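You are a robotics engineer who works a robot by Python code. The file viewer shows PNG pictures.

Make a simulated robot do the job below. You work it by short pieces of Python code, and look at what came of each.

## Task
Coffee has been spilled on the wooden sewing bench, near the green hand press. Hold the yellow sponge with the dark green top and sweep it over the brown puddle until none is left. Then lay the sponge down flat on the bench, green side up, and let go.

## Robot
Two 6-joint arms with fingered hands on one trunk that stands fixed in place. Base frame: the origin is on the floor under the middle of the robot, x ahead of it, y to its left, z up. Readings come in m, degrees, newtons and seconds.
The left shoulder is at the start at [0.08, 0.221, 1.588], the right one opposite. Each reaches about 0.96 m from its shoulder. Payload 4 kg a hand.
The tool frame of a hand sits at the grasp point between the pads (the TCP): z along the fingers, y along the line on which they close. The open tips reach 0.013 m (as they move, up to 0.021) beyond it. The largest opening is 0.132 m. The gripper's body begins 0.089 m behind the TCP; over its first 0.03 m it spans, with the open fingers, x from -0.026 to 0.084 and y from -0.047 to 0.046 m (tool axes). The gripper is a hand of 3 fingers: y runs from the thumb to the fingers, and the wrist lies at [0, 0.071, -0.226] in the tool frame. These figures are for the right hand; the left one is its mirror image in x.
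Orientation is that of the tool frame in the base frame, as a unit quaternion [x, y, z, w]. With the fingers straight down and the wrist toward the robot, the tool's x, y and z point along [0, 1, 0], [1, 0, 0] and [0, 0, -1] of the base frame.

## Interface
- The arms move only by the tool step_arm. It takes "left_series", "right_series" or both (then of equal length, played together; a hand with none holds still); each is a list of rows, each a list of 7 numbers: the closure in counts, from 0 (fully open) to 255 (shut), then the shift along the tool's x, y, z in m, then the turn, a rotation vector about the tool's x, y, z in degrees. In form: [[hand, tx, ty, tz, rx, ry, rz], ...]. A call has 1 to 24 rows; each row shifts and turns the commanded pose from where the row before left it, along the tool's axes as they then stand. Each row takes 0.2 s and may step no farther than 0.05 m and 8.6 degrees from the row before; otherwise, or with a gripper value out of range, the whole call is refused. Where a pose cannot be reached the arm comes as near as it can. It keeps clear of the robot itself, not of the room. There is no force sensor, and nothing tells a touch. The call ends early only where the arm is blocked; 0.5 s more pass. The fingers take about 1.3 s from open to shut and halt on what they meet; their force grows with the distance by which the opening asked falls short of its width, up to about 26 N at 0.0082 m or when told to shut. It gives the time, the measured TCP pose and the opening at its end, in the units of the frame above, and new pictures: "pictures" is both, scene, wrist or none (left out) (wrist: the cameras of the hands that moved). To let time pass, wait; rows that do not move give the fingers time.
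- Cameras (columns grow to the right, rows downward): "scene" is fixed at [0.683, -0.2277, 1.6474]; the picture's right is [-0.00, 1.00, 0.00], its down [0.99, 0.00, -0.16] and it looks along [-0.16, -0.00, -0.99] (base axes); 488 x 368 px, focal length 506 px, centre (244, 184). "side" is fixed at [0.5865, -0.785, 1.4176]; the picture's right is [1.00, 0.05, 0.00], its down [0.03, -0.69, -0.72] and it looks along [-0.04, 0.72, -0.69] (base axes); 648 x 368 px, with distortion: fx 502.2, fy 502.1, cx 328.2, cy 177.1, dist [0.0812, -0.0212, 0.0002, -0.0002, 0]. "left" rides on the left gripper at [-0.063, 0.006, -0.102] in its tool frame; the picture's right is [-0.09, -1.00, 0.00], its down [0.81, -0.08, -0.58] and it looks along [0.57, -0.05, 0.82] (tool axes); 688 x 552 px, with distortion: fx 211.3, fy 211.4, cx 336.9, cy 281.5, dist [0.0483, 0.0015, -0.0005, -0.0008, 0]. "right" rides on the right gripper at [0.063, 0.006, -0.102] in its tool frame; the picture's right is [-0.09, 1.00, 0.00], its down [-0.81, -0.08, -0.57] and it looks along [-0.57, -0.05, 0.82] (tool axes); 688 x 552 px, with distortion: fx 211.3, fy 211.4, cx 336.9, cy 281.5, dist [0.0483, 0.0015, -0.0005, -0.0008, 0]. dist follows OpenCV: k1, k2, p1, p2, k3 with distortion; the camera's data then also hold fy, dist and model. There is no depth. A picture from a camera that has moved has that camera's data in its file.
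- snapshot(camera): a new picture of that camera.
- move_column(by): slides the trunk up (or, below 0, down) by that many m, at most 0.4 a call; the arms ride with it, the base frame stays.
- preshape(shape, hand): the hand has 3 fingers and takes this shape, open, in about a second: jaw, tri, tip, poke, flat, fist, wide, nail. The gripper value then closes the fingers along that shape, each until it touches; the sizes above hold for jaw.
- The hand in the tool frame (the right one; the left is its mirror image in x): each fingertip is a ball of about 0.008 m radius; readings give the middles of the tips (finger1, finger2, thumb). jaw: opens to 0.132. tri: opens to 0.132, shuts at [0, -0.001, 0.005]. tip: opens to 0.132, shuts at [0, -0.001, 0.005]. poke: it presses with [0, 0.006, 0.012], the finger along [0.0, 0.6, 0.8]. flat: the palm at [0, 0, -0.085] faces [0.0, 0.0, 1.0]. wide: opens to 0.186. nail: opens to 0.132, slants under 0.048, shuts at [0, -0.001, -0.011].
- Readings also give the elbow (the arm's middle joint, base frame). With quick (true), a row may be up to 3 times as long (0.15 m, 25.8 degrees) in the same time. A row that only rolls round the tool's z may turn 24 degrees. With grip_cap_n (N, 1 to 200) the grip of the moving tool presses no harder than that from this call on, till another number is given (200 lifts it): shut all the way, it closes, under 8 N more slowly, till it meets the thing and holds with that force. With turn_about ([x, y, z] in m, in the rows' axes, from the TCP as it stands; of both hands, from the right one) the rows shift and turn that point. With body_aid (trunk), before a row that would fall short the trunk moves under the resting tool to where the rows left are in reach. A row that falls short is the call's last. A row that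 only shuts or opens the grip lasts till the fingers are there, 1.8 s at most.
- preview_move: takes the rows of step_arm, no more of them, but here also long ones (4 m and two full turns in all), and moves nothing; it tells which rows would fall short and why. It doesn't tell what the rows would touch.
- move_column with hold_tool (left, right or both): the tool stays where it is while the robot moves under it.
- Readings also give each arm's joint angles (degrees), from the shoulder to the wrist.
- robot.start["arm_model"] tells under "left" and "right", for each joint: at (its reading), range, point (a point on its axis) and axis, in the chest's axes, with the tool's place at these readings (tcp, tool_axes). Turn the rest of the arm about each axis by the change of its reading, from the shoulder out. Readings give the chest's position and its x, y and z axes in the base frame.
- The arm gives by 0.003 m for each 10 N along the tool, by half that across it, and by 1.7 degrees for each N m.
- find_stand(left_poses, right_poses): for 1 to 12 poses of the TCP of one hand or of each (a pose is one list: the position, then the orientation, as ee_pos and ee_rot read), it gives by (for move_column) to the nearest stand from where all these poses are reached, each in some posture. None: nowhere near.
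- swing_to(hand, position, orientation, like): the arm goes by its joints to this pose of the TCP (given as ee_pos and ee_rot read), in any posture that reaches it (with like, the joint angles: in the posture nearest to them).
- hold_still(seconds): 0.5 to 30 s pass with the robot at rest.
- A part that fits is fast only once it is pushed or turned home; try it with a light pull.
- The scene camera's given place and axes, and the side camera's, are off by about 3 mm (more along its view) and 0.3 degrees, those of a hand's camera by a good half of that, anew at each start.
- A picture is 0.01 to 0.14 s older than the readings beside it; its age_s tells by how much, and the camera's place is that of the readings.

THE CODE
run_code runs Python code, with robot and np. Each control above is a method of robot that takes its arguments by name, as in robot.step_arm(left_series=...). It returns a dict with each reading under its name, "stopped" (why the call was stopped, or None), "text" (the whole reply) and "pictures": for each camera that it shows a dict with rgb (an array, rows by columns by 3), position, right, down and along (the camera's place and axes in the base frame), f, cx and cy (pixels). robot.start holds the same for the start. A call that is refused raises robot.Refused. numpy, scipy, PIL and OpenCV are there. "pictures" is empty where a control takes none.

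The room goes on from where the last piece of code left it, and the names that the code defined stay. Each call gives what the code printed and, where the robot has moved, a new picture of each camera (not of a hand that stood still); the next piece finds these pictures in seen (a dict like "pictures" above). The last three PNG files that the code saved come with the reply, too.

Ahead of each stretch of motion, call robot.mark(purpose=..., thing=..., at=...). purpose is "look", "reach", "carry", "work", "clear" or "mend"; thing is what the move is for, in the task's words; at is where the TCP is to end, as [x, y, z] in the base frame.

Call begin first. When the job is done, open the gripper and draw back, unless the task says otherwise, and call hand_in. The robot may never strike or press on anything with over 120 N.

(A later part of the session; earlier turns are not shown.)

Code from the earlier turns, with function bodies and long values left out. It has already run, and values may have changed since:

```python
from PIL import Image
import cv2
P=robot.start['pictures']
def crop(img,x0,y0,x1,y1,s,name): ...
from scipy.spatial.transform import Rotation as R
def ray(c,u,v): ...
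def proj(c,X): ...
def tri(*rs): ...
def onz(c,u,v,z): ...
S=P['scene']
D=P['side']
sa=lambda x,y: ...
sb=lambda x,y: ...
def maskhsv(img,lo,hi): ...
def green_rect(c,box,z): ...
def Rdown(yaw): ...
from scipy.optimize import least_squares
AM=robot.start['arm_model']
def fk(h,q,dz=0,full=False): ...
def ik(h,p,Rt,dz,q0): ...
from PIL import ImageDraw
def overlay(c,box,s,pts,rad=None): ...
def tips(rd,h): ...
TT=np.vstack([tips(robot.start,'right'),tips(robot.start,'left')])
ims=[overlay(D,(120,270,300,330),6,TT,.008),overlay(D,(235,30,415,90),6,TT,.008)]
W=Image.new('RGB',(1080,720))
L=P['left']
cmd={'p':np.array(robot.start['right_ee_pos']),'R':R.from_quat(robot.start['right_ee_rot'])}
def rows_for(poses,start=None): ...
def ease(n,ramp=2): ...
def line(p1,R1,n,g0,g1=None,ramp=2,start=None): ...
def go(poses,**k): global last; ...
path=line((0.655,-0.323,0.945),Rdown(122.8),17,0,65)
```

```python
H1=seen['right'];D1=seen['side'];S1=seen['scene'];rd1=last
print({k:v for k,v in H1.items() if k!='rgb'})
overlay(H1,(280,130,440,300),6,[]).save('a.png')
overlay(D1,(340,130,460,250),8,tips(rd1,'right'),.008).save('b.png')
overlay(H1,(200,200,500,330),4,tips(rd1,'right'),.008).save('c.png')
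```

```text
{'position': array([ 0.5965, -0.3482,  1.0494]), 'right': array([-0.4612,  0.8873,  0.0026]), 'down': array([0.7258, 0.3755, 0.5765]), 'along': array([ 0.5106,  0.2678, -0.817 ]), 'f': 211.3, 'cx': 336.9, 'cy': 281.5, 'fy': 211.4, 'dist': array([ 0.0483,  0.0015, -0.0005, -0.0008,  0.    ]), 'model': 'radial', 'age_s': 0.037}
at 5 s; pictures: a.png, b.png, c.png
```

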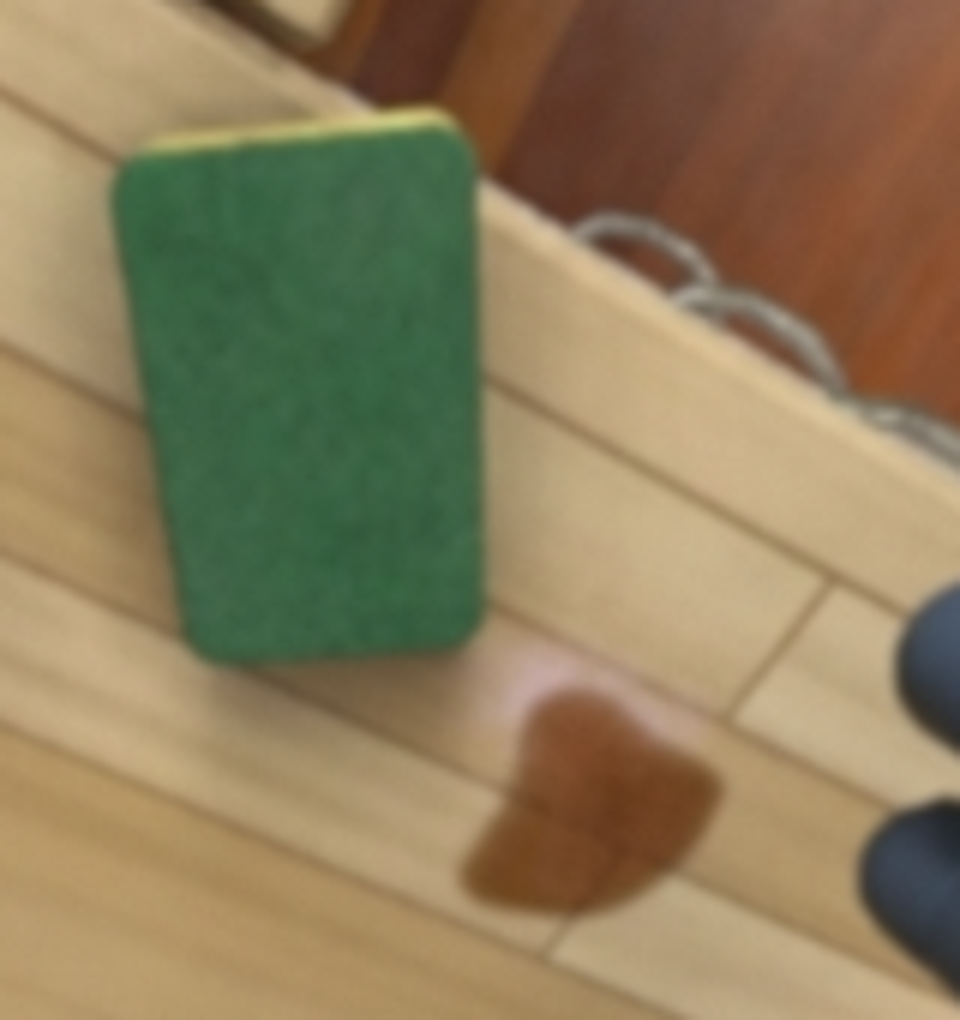

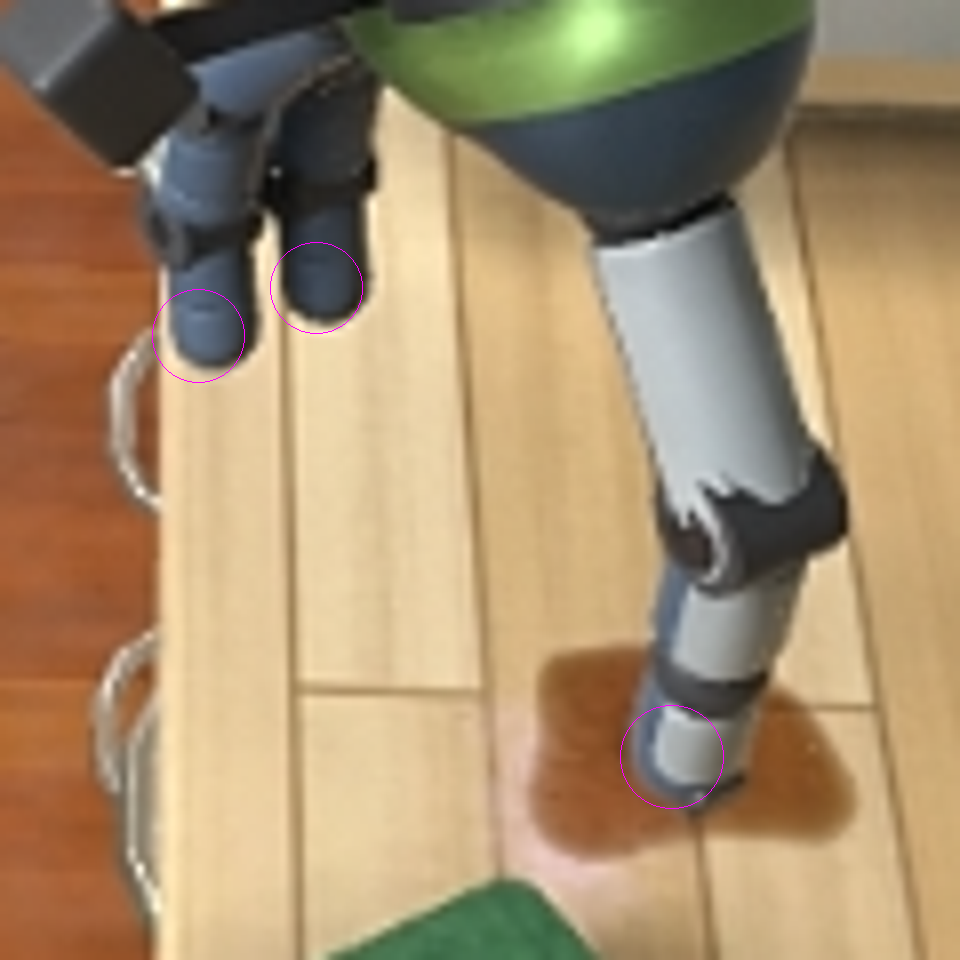

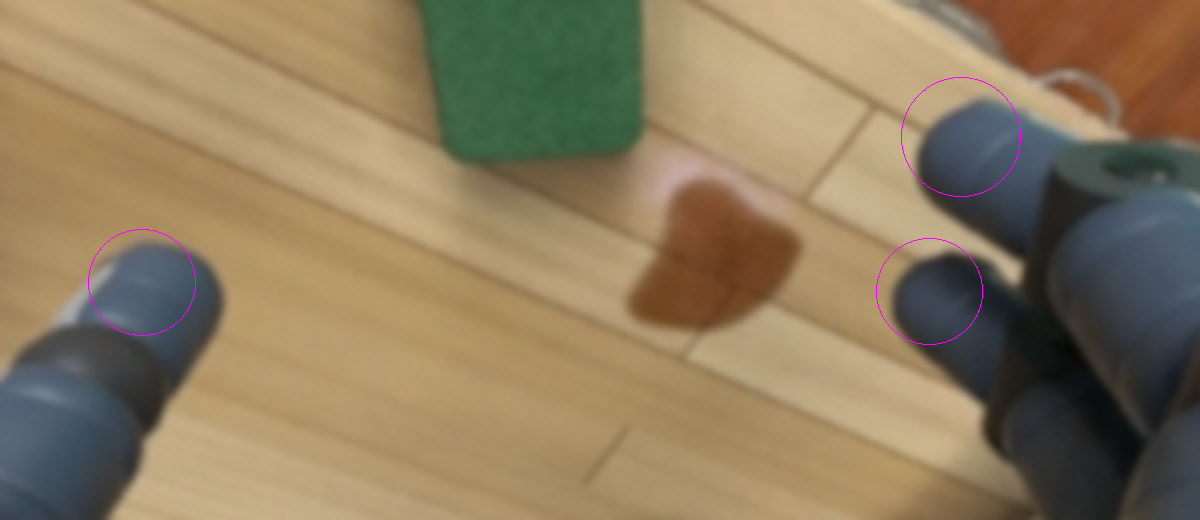

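```python
def px(box,s,x,y): return np.array([box[0]+x/s-.5,box[1]+y/s-.5])
T0r=tips(robot.start,'right');T0l=tips(robot.start,'left');T1=tips(rd1,'right')
def adj(c,d):
    B=np.stack([c['right'],c['down'],c['along']],1)
    B2=B@R.from_rotvec(d[3:]).as_matrix();o=dict(c)
    o['position']=c['position']+B@d[:3];o['right'],o['down'],o['along']=B2.T
    return o
known=[('S',S,T0r[0],px((30,20),6,243,785),1.),('S',S,T0r[1],px((30,20),6,143,783),1.),('S',S,T0r[2],px((30,20),6,228,210),1.),
('S',S,T0l[0],px((360,60),6,132,765),1.),('S',S,T0l[1],px((360,60),6,232,768),1.),('S',S,T0l[2],px((360,60),6,147,168),1.),
('D',D,T0r[2],px((120,270),6,110,178),1.),('D',D,T0r[0],px((120,270),6,935,145),1.),('D',D,T0r[1],px((120,270),6,917,258),1.),
('D',D,T0l[2],px((235,30),6,126,230),1.),('D',D,T0l[0],px((235,30),6,623,265),1.),
('D',D,T1[0],px((340,130),8,212,327),.8),('D',D,T1[1],px((340,130),8,323,279),.8),('D',D,T1[2],px((340,130),8,685,752),1.),
('H',H1,T1[2],px((200,200),4,170,295),1.5),('H',H1,T1[0],px((200,200),4,975,157),1.5),('H',H1,T1[1],px((200,200),4,944,304),1.5)]
obs=[('S',S,0,sa(886,318)),('S',S,1,sa(886,486)),('S',S,2,sa(886,832)),('D',D,0,sb(295,183)),('D',D,1,sb(457,186)),('D',D,2,sb(803,201)),
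('H',H1,0,px((280,130),6,835,583)),('H',H1,1,px((280,130),6,731,720)),('H',H1,2,px((280,130),6,549,957))]
def bundle(known,obs,n):
    sig={'S':[.003,.003,.005]+[np.radians(.3)]*3,'D':[.003,.003,.005]+[np.radians(.3)]*3,'H':[.002]*3+[np.radians(.2)]*3}
    def un(x): return {k:x[6*i:6*i+6]*sig[k] for i,k in enumerate('SDH')},x[18],x[19:].reshape(-1,2)
    def f(x):
        d,z,J=un(x);res=[x[:18]]
        for k,c,X,uv,s in known: res.append((proj(adj(c,d[k]),X)[0]-uv)/s)
        for k,c,j,uv in obs: res.append((proj(adj(c,d[k]),np.r_[J[j],z])[0]-uv)/.5)
        return np.concatenate(res)
    s=least_squares(f,np.r_[np.zeros(18),.77,np.tile([.68,-.2],n)])
    print('res',s.fun.round(1));print('sd z',np.sqrt(np.linalg.inv(s.jac.T@s.jac)[18,18]))
    return un(s.x)
dC,zb,J=bundle(known,obs,3);print(dC,zb,J)
Sa,Da,Ha=adj(S,dC['S']),adj(D,dC['D']),adj(H1,dC['H'])
for z in [0.785,0.79,0.795,0.80]:
    print(z,[np.round(np.r_[a[0],a[1],a[2]],1) for a in (green_rect(Sa,(140,215,225,300),z),green_rect(Da,(345,230,440,310),z),green_rect(Ha,(290,140,370,250),z))])
```

```text
res [ 1.1  0.  -0.3  0.8  1.2  0.5 -0.1  0.5  0.3  0.  -0.2  0.2 -1.3 -0.9
 -0.9 -0.2 -0.6  0.1 -0.1  0.2  0.4  0.5 -0.8 -1.   0.1 -0.1 -0.5  0.3
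  0.8  1.   0.2  0.   0.3  0.4  0.4  0.2  0.3 -0.7  0.4 -0.3 -1.   0.1
  0.1  0.1 -0.5 -0.5 -0.4 -0.   0.2 -0.7 -0.1 -0.1 -0.4  0.4  0.3 -0.9
  0.5  0.   0.1 -0.2  0.3  0.4 -0.3  0.2  0.4 -0.2 -0.2  0.5 -0.5  0.1]
sd z 0.001633568908106031
{'S': array([ 0.0033,  0.0001, -0.0016,  0.0043,  0.0064,  0.0024]), 'D': array([-0.0003,  0.0014,  0.0014,  0.    , -0.0012,  0.0009]), 'H': array([-0.0025, -0.0018, -0.0018, -0.0006, -0.0021,  0.0003])} 0.7604364847667863 [[ 0.64   -0.1984]
 [ 0.6802 -0.198 ]
 [ 0.7642 -0.1984]]
0.785 [array([ 658. , -324.4,   94.9,   64. ,   32.7]), array([ 658.2, -320.8,   97.3,   66.8,   32.5]), array([ 658.9, -324.9,   97.7,   65.8,   32.4])]
0.79 [array([ 658.2, -323.9,   94.4,   63.6,   32.7]), array([ 657.6, -324.5,   96.5,   66.3,   32.5]), array([ 657.7, -325.4,   95.9,   64.6,   32.4])]
0.795 [array([ 658.3, -323.3,   93.8,   63.3,   32.7]), array([ 657. , -328.2,   95.8,   65.7,   32.5]), array([ 656.5, -325.9,   94. ,   63.3,   32.4])]
0.8 [array([ 658.4, -322.7,   93.3,   62.9,   32.7]), array([ 656.5, -331.8,   95. ,   65.2,   32.5]), array([ 655.3, -326.4,   92.2,   62.1,   32.4])]
at 5 s; pictures: none, as the robot has not moved
```

```python
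robot.mark(purpose='reach',thing='yellow sponge with the dark green top',at=[0.652,-0.321,0.946])
r=robot.move_column(by=-0.28,hold_tool='right');last=r;print(r['text'])
```

```text
time: 9.2
left_ee_pos: [0.4901, -0.011, 0.658]
left_ee_rot: [0.707, 0.707, 0.0, -0.002]
left_opening: 0.1319
left_shape: jaw
left_fingertips: [[-0.0118, 0.0735, 0.0043], [0.0117, 0.0746, 0.0056], [0.0, -0.0746, 0.004]]
left_joint angles: [-25.4, 24.6, 0.0, 55.6, 17.8, -115.5, 27.8]
left_elbow: [0.253, 0.1377, 0.9843]
right_ee_pos: [0.6538, -0.3205, 0.947]
right_ee_rot: [-0.281, 0.96, 0.002, 0.001]
right_opening: 0.1001
right_shape: jaw
right_fingertips: [[0.012, 0.0578, 0.0046], [-0.0125, 0.0579, 0.0047], [-0.0002, -0.0587, 0.0043]]
right_joint angles: [3.1, 30.6, 0.0, 96.4, -32.2, -98.4, -138.8]
right_elbow: [0.3039, -0.2334, 1.0072]
trunk travel left (down, up): [-0.56, 0.28]
chest position: [0.0167, -0.014, 1.3119]
chest axes: [[0.9999, 0.0001, -0.0131], [0.0, 0.9999, 0.0107], [0.0131, -0.0107, 0.9999]]
at 9 s; pictures: scene, left, side
```

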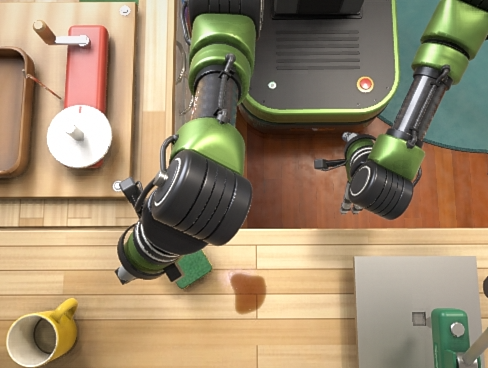

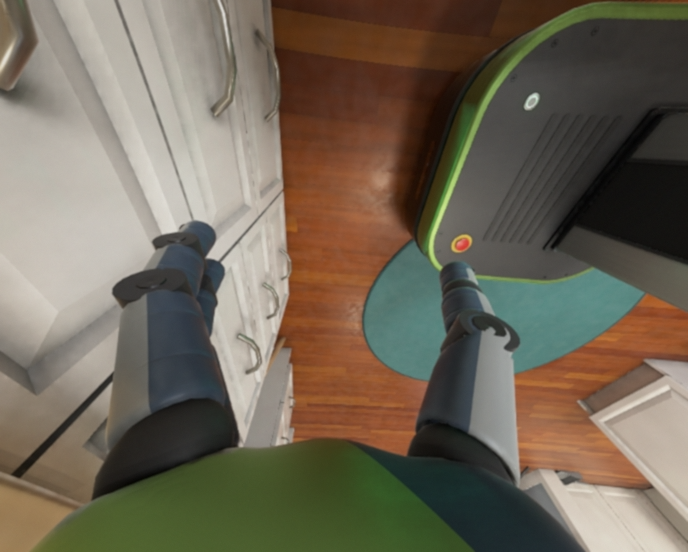

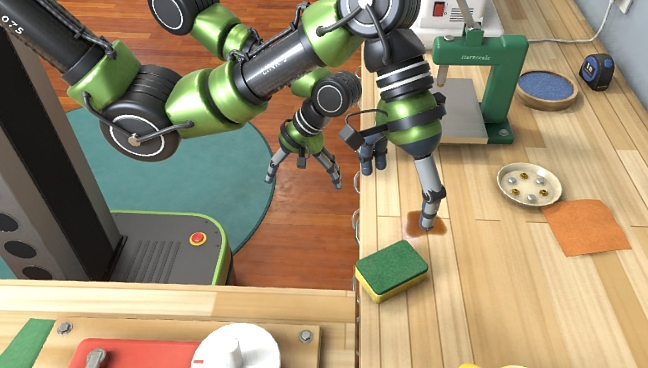

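```python
cmd['p']=np.array(last['right_ee_pos']);cmd['R']=R.from_quat(last['right_ee_rot'])
RG=Rdown(122.5);G=np.array([0.6578,-0.3247,0.782])
path=line(G,RG,8,65,75,ramp=3)
print(robot.preview_move(right_series=rows_for(path))['text'])
robot.mark(purpose='reach',thing='yellow sponge with the dark green top',at=G.tolist())
r=go(path)
```

```text
every row is in reach
right fingertips at the last pose, as now bent (base frame): [[0.615, -0.283, 0.776], [0.635, -0.27, 0.776], [0.689, -0.374, 0.778]]
time: 11.3
left_ee_pos: [0.4911, -0.0117, 0.6567]
left_ee_rot: [0.707, 0.707, 0.0, -0.002]
left_opening: 0.1319
left_shape: jaw
left_fingertips: [[-0.0118, 0.0735, 0.0043], [0.0117, 0.0746, 0.0056], [0.0, -0.0746, 0.004]]
left_joint angles: [-25.4, 24.6, 0.0, 55.4, 17.8, -115.4, 27.7]
left_elbow: [0.253, 0.1377, 0.9843]
right_ee_pos: [0.6572, -0.3253, 0.7827]
right_ee_rot: [-0.281, 0.96, 0.002, 0.001]
right_opening: 0.0922
right_shape: jaw
right_fingertips: [[0.0114, 0.0548, 0.0047], [-0.0123, 0.0548, 0.0047], [0.0002, -0.0557, 0.0039]]
right_joint angles: [3.8, 23.6, 0.0, 78.8, -32.4, -77.3, -126.2]
right_elbow: [0.2617, -0.2324, 0.98]
right joints allow a turn about the tool's z of: [300.0, -40.0]
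trunk travel left (down, up): [-0.56, 0.28]
chest position: [0.0165, -0.014, 1.3119]
chest axes: [[0.9999, 0.0001, -0.0129], [0.0, 0.9999, 0.0107], [0.0129, -0.0107, 0.9999]]
cmd [ 0.6578 -0.3247  0.782 ] err [-0.0006 -0.0006  0.0007] [-0.1879 -0.1741 -0.1304]
at 11 s; pictures: scene, right, side
```

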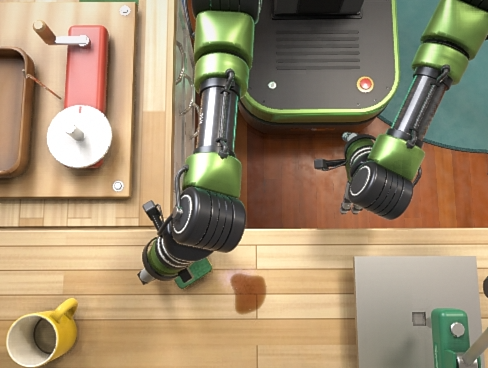

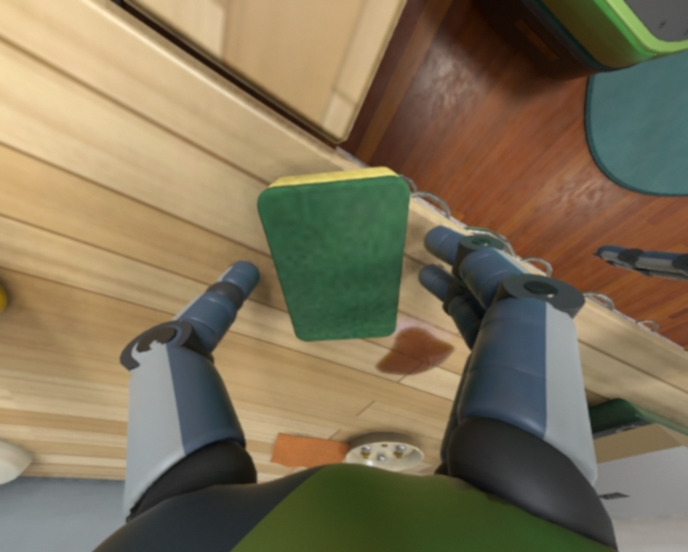

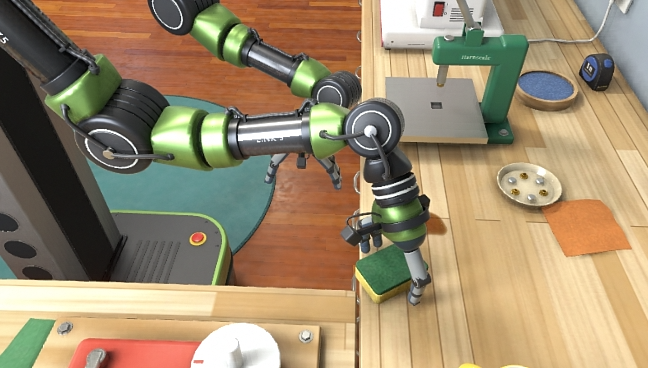

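```python
H2=adj(seen['right'],dC['H']);rd2=last
for z in [0.786,0.788,0.79,0.792,0.794]:
    print(z,[np.round(np.r_[a[0],a[1],a[2]],1) for a in (green_rect(Ha,(290,140,370,250),z),green_rect(H2,(245,160,420,350),z))])
overlay(adj(seen['side'],dC['D']),(340,210,460,320),8,tips(rd2,'right'),.008).save('b.png')
print(tips(rd2,'right'))
```

```text
0.786 [array([ 658.6, -325. ,   97.4,   65.5,   32.4]), array([ 661.2, -323.2,  102.9,   69.2,   32.4])]
0.788 [array([ 658.1, -325.2,   96.6,   65.1,   32.4]), array([ 660. , -323.9,  100.8,   67.8,   32.4])]
0.79 [array([ 657.7, -325.4,   95.9,   64.6,   32.4]), array([ 658.8, -324.5,   98.8,   66.5,   32.4])]
0.792 [array([ 657.2, -325.6,   95.1,   64.1,   32.4]), array([ 657.6, -325.2,   96.7,   65.1,   32.4])]
0.794 [array([ 656.7, -325.8,   94.4,   63.6,   32.4]), array([ 656.4, -325.8,   94.6,   63.7,   32.4])]
[[ 0.6181 -0.2853  0.7781]
 [ 0.638  -0.2725  0.7782]
 [ 0.6871 -0.3723  0.7786]]
at 11 s; pictures: b.png
```

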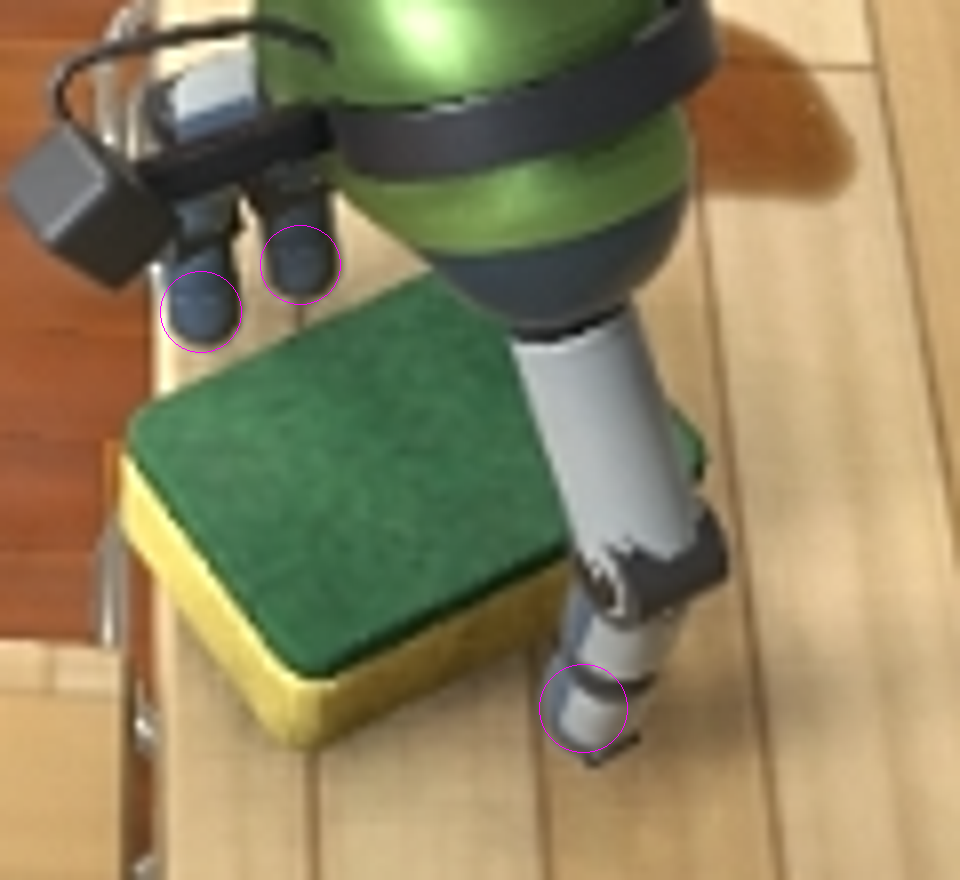

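```python
robot.mark(purpose='reach',thing='yellow sponge with the dark green top',at=G.tolist())
r=go([(255,cmd['p'],cmd['R'])],grip_cap_n=15)
```

```text
time: 13.2
left_ee_pos: [0.4911, -0.0117, 0.6567]
left_ee_rot: [0.707, 0.707, 0.0, -0.002]
left_opening: 0.1319
left_shape: jaw
left_fingertips: [[-0.0118, 0.0735, 0.0043], [0.0117, 0.0746, 0.0056], [0.0, -0.0746, 0.004]]
left_joint angles: [-25.4, 24.6, 0.0, 55.4, 17.8, -115.3, 27.7]
left_elbow: [0.253, 0.1377, 0.9843]
right_ee_pos: [0.6571, -0.3251, 0.7826]
right_ee_rot: [-0.281, 0.96, 0.002, 0.001]
right_opening: 0.0529
right_shape: jaw
right_fingertips: [[0.0116, 0.0349, 0.0048], [-0.0119, 0.0356, 0.0049], [-0.0004, -0.0356, 0.0042]]
right_joint angles: [3.8, 23.6, 0.0, 78.8, -32.4, -77.3, -126.2]
right_elbow: [0.264, -0.2331, 0.9823]
right joints allow a turn about the tool's z of: [300.0, -40.0]
trunk travel left (down, up): [-0.56, 0.28]
chest position: [0.0165, -0.014, 1.3119]
chest axes: [[0.9999, 0.0001, -0.0129], [0.0, 0.9999, 0.0107], [0.0129, -0.0107, 0.9999]]
cmd [ 0.6578 -0.3247  0.782 ] err [-0.0007 -0.0004  0.0006] [-0.1879 -0.1741 -0.1304]
at 13 s; pictures: scene, right, side
```

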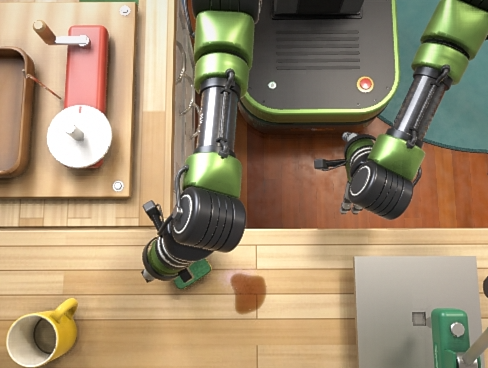

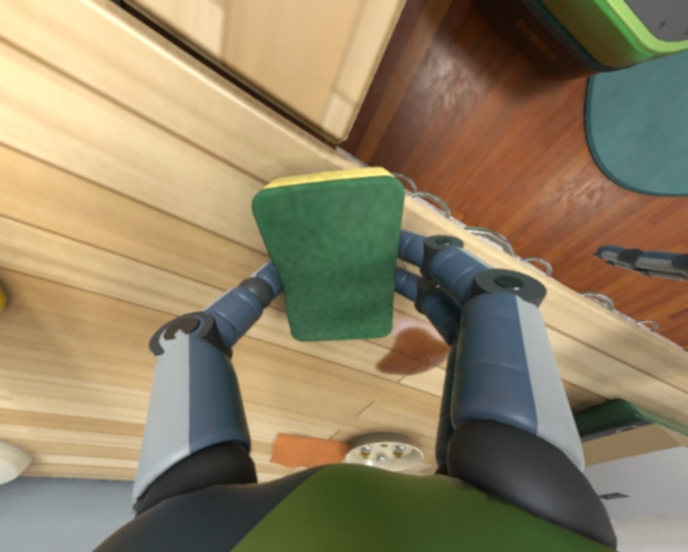

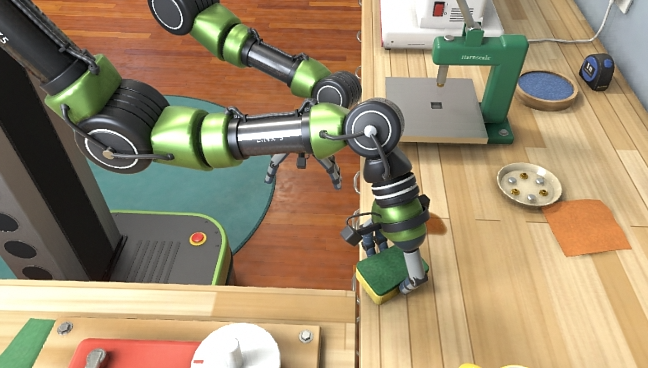

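```python
pud=np.array([onz(Sa,*sa(*p),0.761) for p in [(705,560),(760,515),(850,530),(925,535),(952,620),(935,700),(885,770),(790,800),(740,770),(735,650)]])
print(pud.min(0),pud.max(0))
H3=adj(seen['right'],dC['H'])
XW=0.723;ZW=0.779
A=np.array([XW,-0.308,ZW]);B=np.array([XW,-0.135,ZW])
p0=cmd['p'].copy()
carry=[]
for s,h in [(0.0,0.006),(0.12,0.014),(0.38,0.018),(0.68,0.017),(0.92,0.010),(1,0.003),(1,ZW-0.782)]:
    p=p0+(A-p0)*s;p[2]=0.782+h;carry.append((255,p,RG))
stroke=line(B,RG,12,255,start=(A,RG))
print(robot.preview_move(right_series=rows_for(carry+stroke))['text'])
robot.mark(purpose='carry',thing='yellow sponge with the dark green top',at=A.tolist())
r=go(carry)
```

```text
[ 0.688 -0.243  0.761] [ 0.7565 -0.1822  0.761 ]
every row is in reach
right fingertips at the last pose, as now bent (base frame): [[0.692, -0.112, 0.773], [0.712, -0.099, 0.773], [0.74, -0.165, 0.774]]
time: 15.2
left_ee_pos: [0.4908, -0.0116, 0.6567]
left_ee_rot: [0.707, 0.707, 0.0, -0.002]
left_opening: 0.1319
left_shape: jaw
left_fingertips: [[-0.0118, 0.0735, 0.0043], [0.0117, 0.0746, 0.0056], [0.0, -0.0746, 0.004]]
left_joint angles: [-25.4, 24.6, 0.0, 55.3, 17.8, -115.3, 27.7]
left_elbow: [0.2505, 0.1386, 0.9863]
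right_ee_pos: [0.7214, -0.3057, 0.7801]
right_ee_rot: [-0.282, 0.959, -0.003, 0.001]
right_opening: 0.0486
right_shape: jaw
right_fingertips: [[0.0122, 0.0185, 0.0057], [-0.0127, 0.0173, 0.0059], [0.0005, -0.0501, 0.0041]]
right_joint angles: [1.4, 34.9, 0.0, 59.8, -34.8, -71.9, -119.7]
right_elbow: [0.3246, -0.2262, 1.0242]
right joints allow a turn about the tool's z of: [40.0, -40.0]
trunk travel left (down, up): [-0.56, 0.28]
chest position: [0.0169, -0.014, 1.3102]
chest axes: [[0.9999, 0.0001, -0.0125], [0.0, 0.9999, 0.0104], [0.0125, -0.0103, 0.9999]]
cmd [ 0.723 -0.308  0.779] err [-0.0016  0.0023  0.0011] [ 0.3623 -0.0138 -0.2726]
at 15 s; pictures: scene, right, side
```

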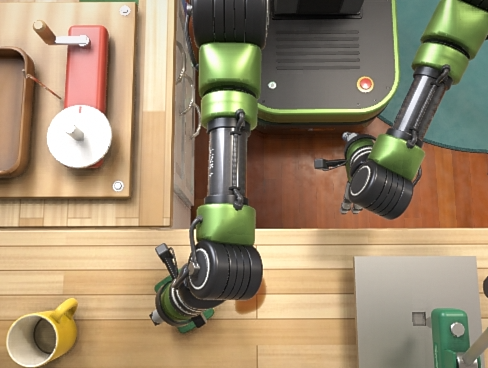

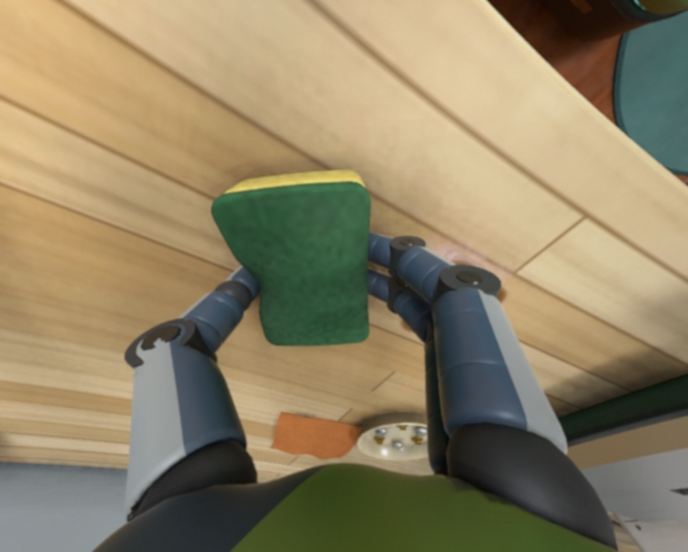

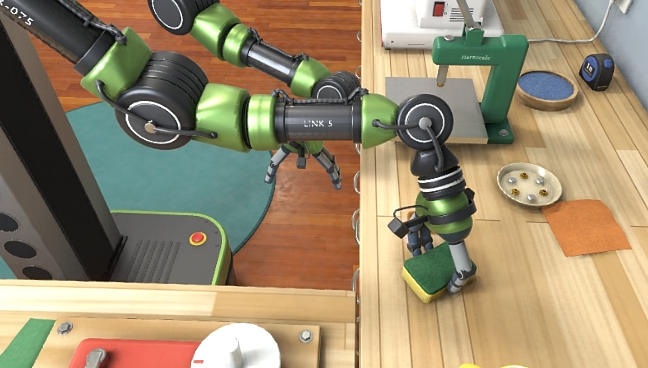

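```python
H4=adj(seen['right'],dC['H']);rd4=last
print(green_rect(H4,(200,160,380,350),0.792))
overlay(adj(seen['side'],dC['D']),(385,205,495,315),8,tips(rd4,'right'),.008).save('b.png')
overlay(H4,(180,150,520,370),3,[]).save('a.png')
print(tips(rd4,'right'))
```

```text
((728.7637329101562, -318.7937316894531), (97.12005615234375, 70.58928680419922), 32.92013168334961)
[[ 0.7011 -0.2968  0.7743]
 [ 0.7227 -0.2843  0.7741]
 [ 0.7481 -0.3481  0.7763]]
at 15 s; pictures: b.png, a.png
```

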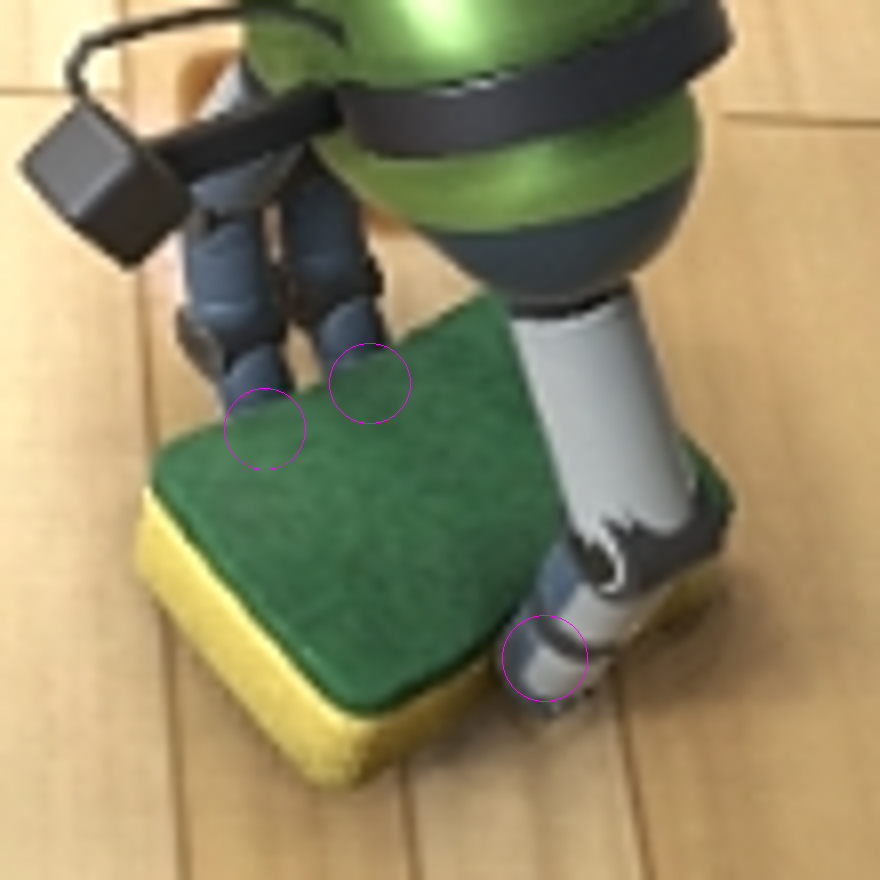

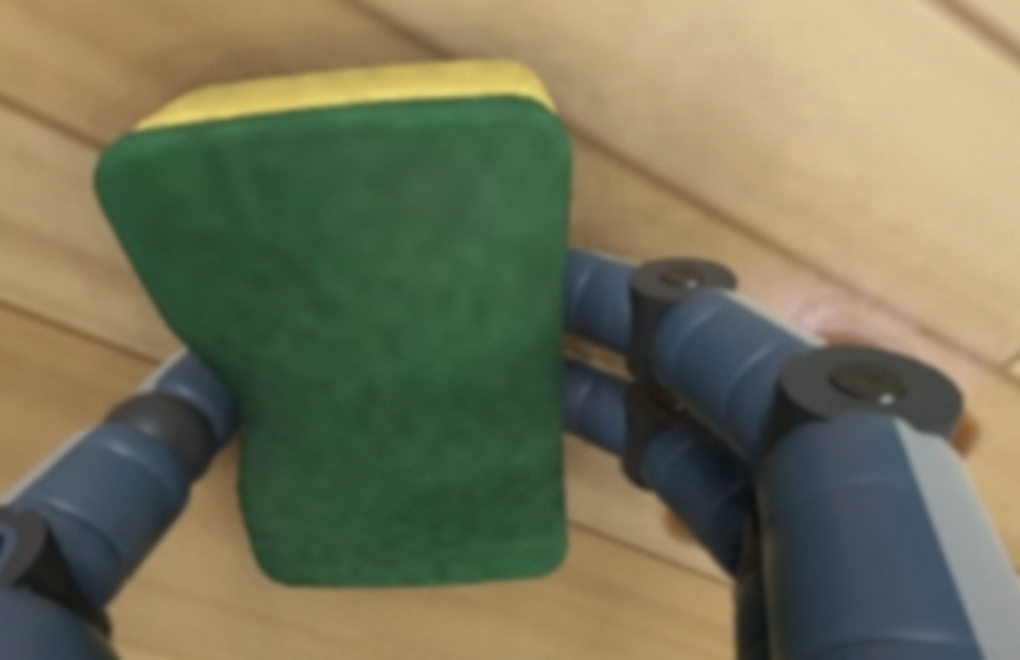

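```python
A=cmd['p'].copy();B=np.array([0.714,-0.128,ZW])
stroke=[]
for s in ease(12,2):
    p=A+(B-A)*s;p[0]=A[0]+(B[0]-A[0])*min(1,s/0.25);stroke.append((255,p,RG))
t=robot.preview_move(right_series=rows_for(stroke))['text'];print(t)
if t.startswith('every row'):
    robot.mark(purpose='work',thing='brown puddle of coffee',at=B.tolist())
    r=go(stroke)
```

```text
every row is in reach
right fingertips at the last pose, as now bent (base frame): [[0.693, -0.12, 0.772], [0.712, -0.106, 0.772], [0.739, -0.17, 0.774]]
time: 18.2
left_ee_pos: [0.491, -0.0117, 0.6567]
left_ee_rot: [0.707, 0.707, 0.0, -0.002]
left_opening: 0.1319
left_shape: jaw
left_fingertips: [[-0.0118, 0.0735, 0.0043], [0.0117, 0.0746, 0.0056], [0.0, -0.0746, 0.004]]
left_joint angles: [-25.5, 24.6, 0.0, 55.3, 17.8, -115.3, 27.8]
left_elbow: [0.2518, 0.1374, 0.9804]
right_ee_pos: [0.7124, -0.1288, 0.7775]
right_ee_rot: [-0.279, 0.96, -0.005, 0.002]
right_opening: 0.0282
right_shape: jaw
right_fingertips: [[0.0117, -0.0032, 0.004], [-0.0121, -0.0032, 0.0026], [0.0009, -0.0457, 0.0031]]
right_joint angles: [-15.8, 37.9, 0.0, 54.2, -40.0, -80.3, -103.8]
right_elbow: [0.33, -0.1518, 1.0353]
right joints allow a turn about the tool's z of: [30.0, -60.0]
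trunk travel left (down, up): [-0.56, 0.28]
chest position: [0.0172, -0.0139, 1.3101]
chest axes: [[0.9999, 0.0001, -0.0128], [0.0001, 0.9999, 0.0103], [0.0128, -0.0103, 0.9999]]
cmd [ 0.714 -0.128  0.779] err [-0.0016 -0.0008 -0.0015] [ 0.6144 -0.0597  0.0896]
at 18 s; pictures: scene, right, side
```

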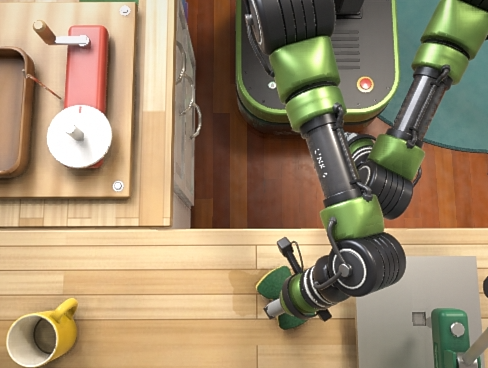

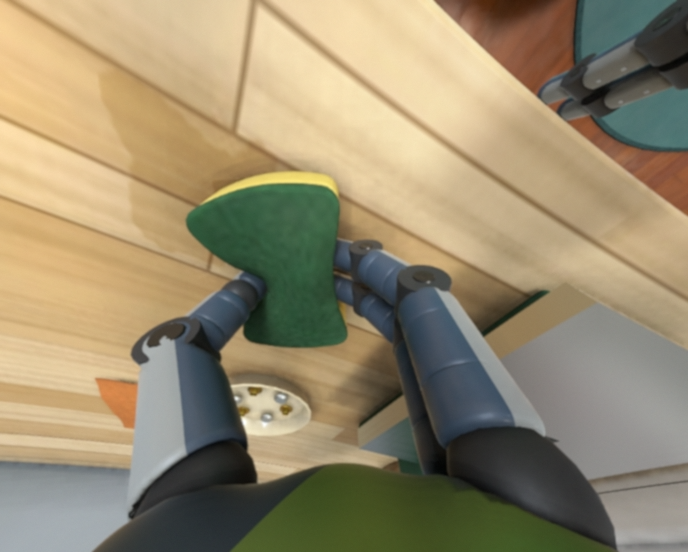

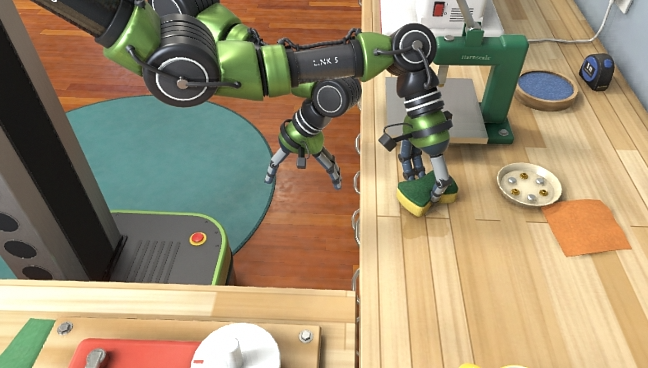

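```python
rd5=last;H5=adj(seen['right'],dC['H']);S5=adj(seen['scene'],dC['S']);D5=adj(seen['side'],dC['D'])
overlay(S5,(200,240,340,345),8,[]).save('a.png')
overlay(D5,(370,150,480,260),8,tips(rd5,'right'),.008).save('b.png')
overlay(H5,(60,30,400,370),3,[]).save('c.png')
print(tips(rd5,'right'))
```

```text
[[ 0.7043 -0.1378  0.7735]
 [ 0.7243 -0.125   0.7749]
 [ 0.7362 -0.1679  0.7749]]
at 18 s; pictures: a.png, b.png, c.png
```

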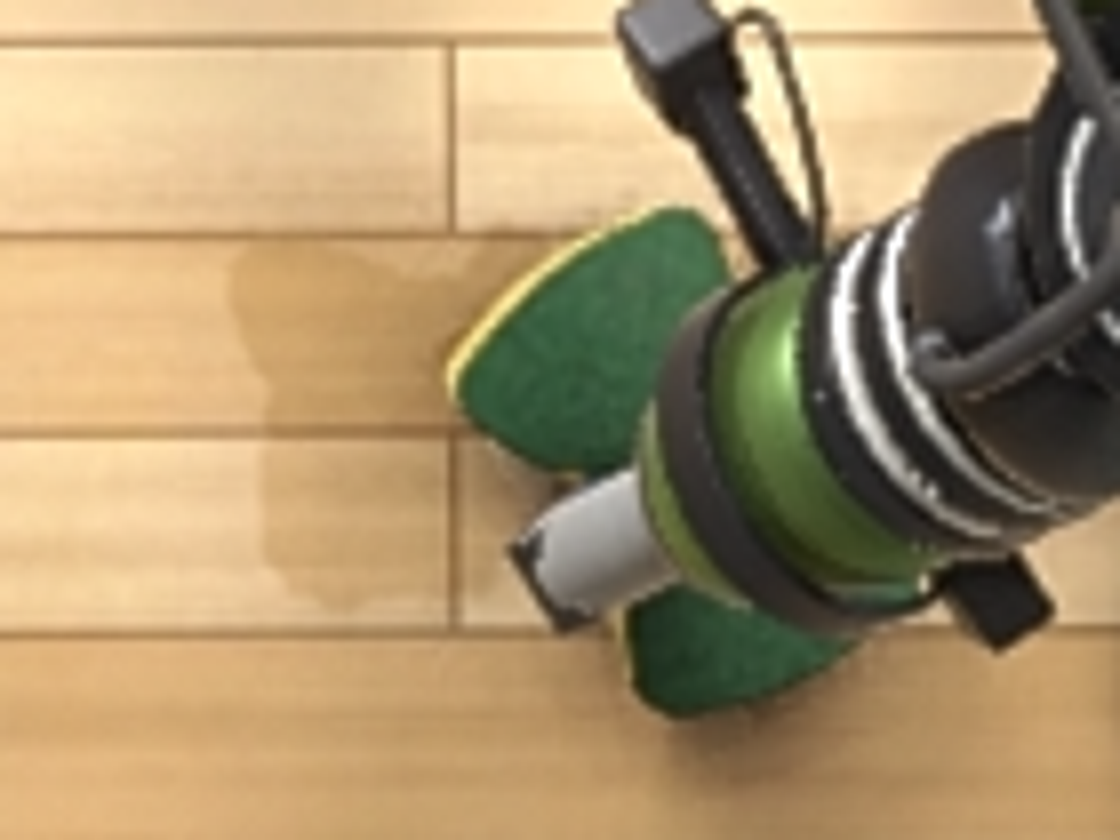

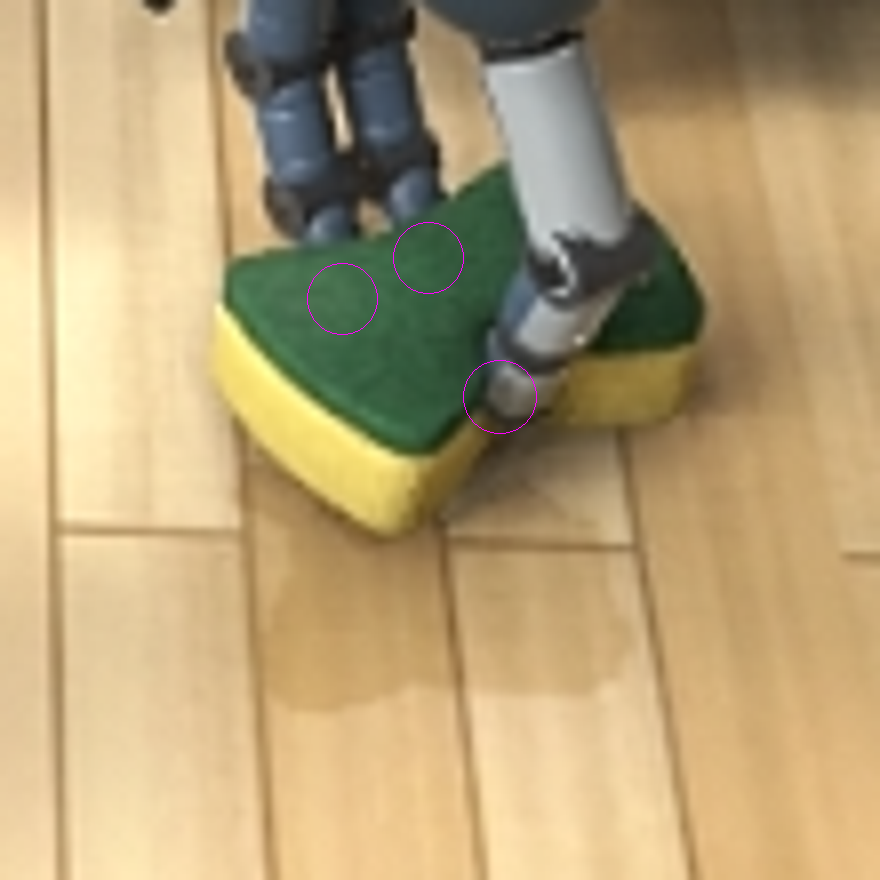

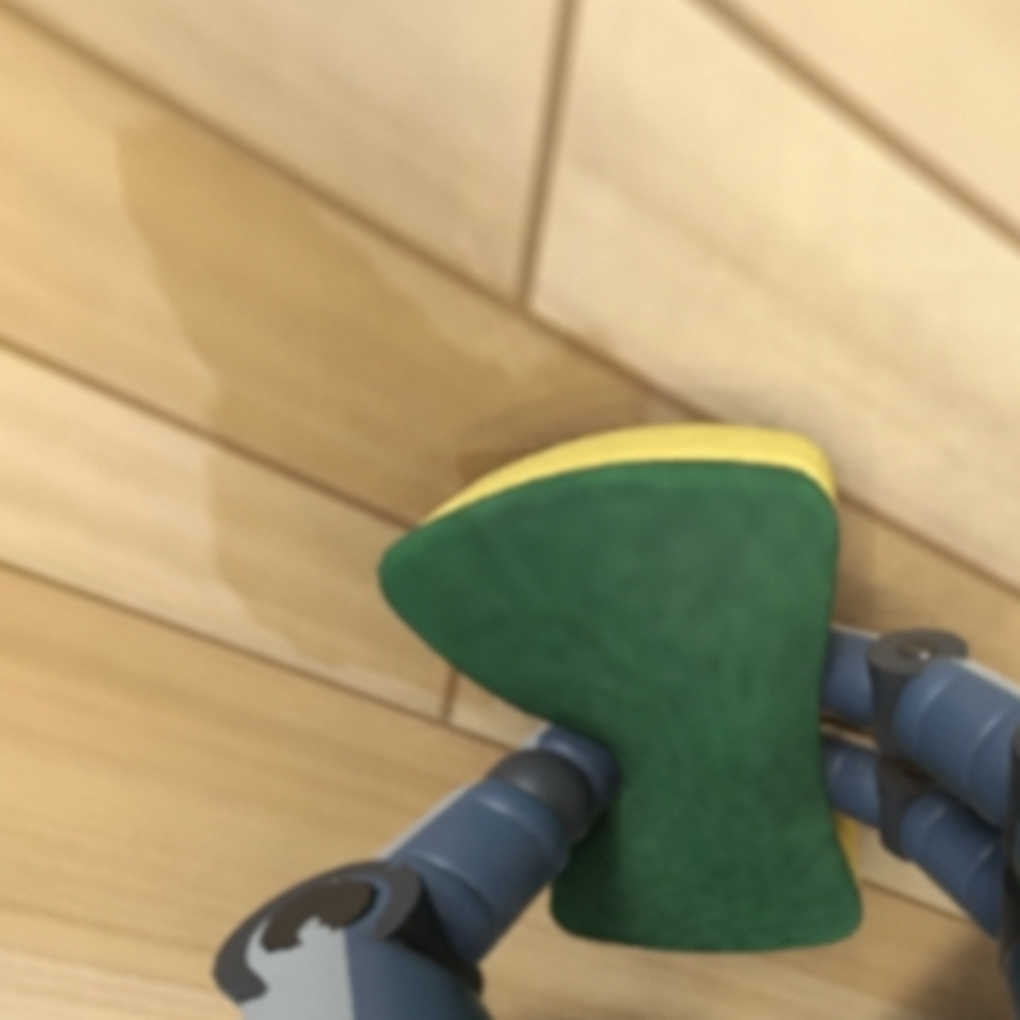

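```python
A=cmd['p'].copy();B=np.array([0.722,-0.315,ZW])
stroke=[]
gs=[190,178,170]
for i,s in enumerate(ease(15,3)):
    p=A+(B-A)*s;p[0]=A[0]+(B[0]-A[0])*min(1,(i+1)/3);stroke.append((gs[min(i,2)],p,RG))
robot.mark(purpose='work',thing='brown puddle of coffee',at=B.tolist())
r=go(stroke)
rd6=last
```

```text
time: 21.6
left_ee_pos: [0.4914, -0.0115, 0.6569]
left_ee_rot: [0.707, 0.707, 0.0, -0.002]
left_opening: 0.1319
left_shape: jaw
left_fingertips: [[-0.0118, 0.0735, 0.0043], [0.0117, 0.0746, 0.0056], [0.0, -0.0746, 0.004]]
left_joint angles: [-25.4, 24.6, 0.0, 55.4, 17.8, -115.4, 27.7]
left_elbow: [0.2518, 0.1374, 0.9804]
right_ee_pos: [0.7204, -0.3144, 0.7799]
right_ee_rot: [-0.281, 0.96, -0.002, 0.002]
right_opening: 0.0437
right_shape: jaw
right_fingertips: [[0.0117, 0.0322, 0.0061], [-0.0121, 0.032, 0.0057], [0.0003, -0.0312, 0.0042]]
right_joint angles: [2.3, 34.9, 0.0, 59.9, -34.4, -71.5, -120.5]
right_elbow: [0.3264, -0.2327, 1.0242]
right joints allow a turn about the tool's z of: [40.0, -40.0]
trunk travel left (down, up): [-0.56, 0.28]
chest position: [0.0174, -0.014, 1.3101]
chest axes: [[0.9999, 0.0002, -0.0129], [0.0, 0.9999, 0.0104], [0.0129, -0.0104, 0.9999]]
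cmd [ 0.722 -0.315  0.779] err [-0.0016  0.0006  0.0009] [ 0.2841 -0.1559 -0.1304]
at 22 s; pictures: scene, right, side
```

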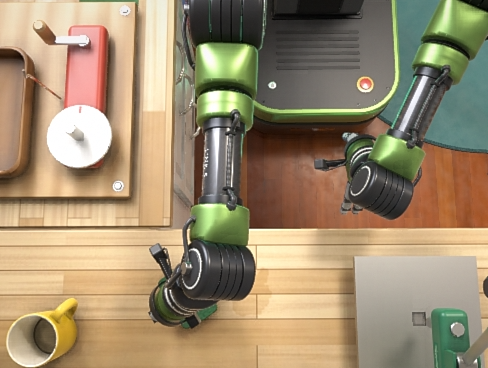

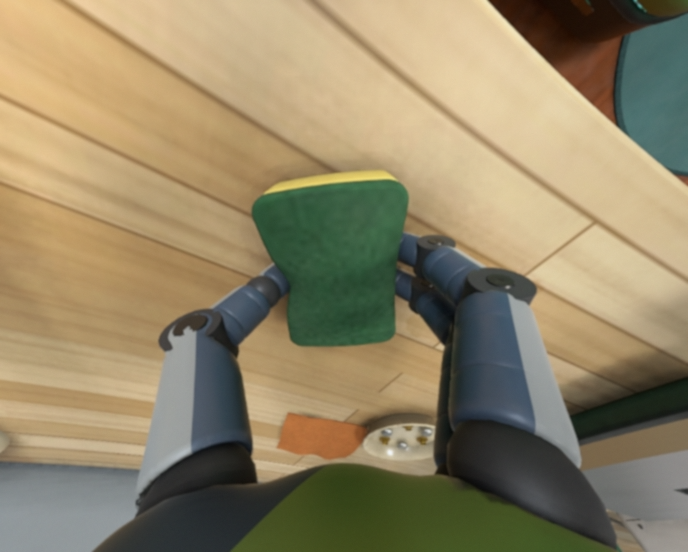

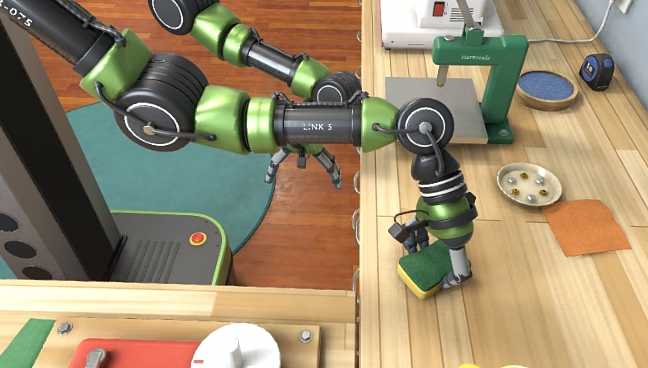

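```python
H6=adj(seen['right'],dC['H']);S6=adj(seen['scene'],dC['S']);D6=adj(seen['side'],dC['D'])
def topview(c,z=0.761,x0=0.64,x1=0.80,y0=-0.38,y1=-0.05,res=0.0003):
    xs=np.arange(x0,x1,res);ys=np.arange(y0,y1,res)
    Y,X=np.meshgrid(ys,xs);Pn=np.stack([X,Y,np.full_like(X,z)],-1).reshape(-1,3)-c['position']
    a=Pn@c['right']/(Pn@c['along']);b=Pn@c['down']/(Pn@c['along'])
    d=c.get('dist',np.zeros(5));r2=a*a+b*b;k=1+d[0]*r2+d[1]*r2*r2
    u=(a*k+2*d[2]*a*b+d[3]*(r2+2*a*a))*c['f']+c['cx'];v=(b*k+d[2]*(r2+2*b*b)+2*d[3]*a*b)*c.get('fy',c['f'])+c['cy']
    return cv2.remap(c['rgb'],u.reshape(X.shape).astype(np.float32),v.reshape(X.shape).astype(np.float32),cv2.INTER_CUBIC)
Image.fromarray(np.vstack([topview(Sa),topview(S6)])).save('a.png')
Image.fromarray(np.vstack([topview(H6),topview(D6)])).save('b.png')
overlay(D6,(380,200,490,310),8,tips(rd6,'right'),.008).save('c.png')
```

```text
at 22 s; pictures: a.png, b.png, c.png
```

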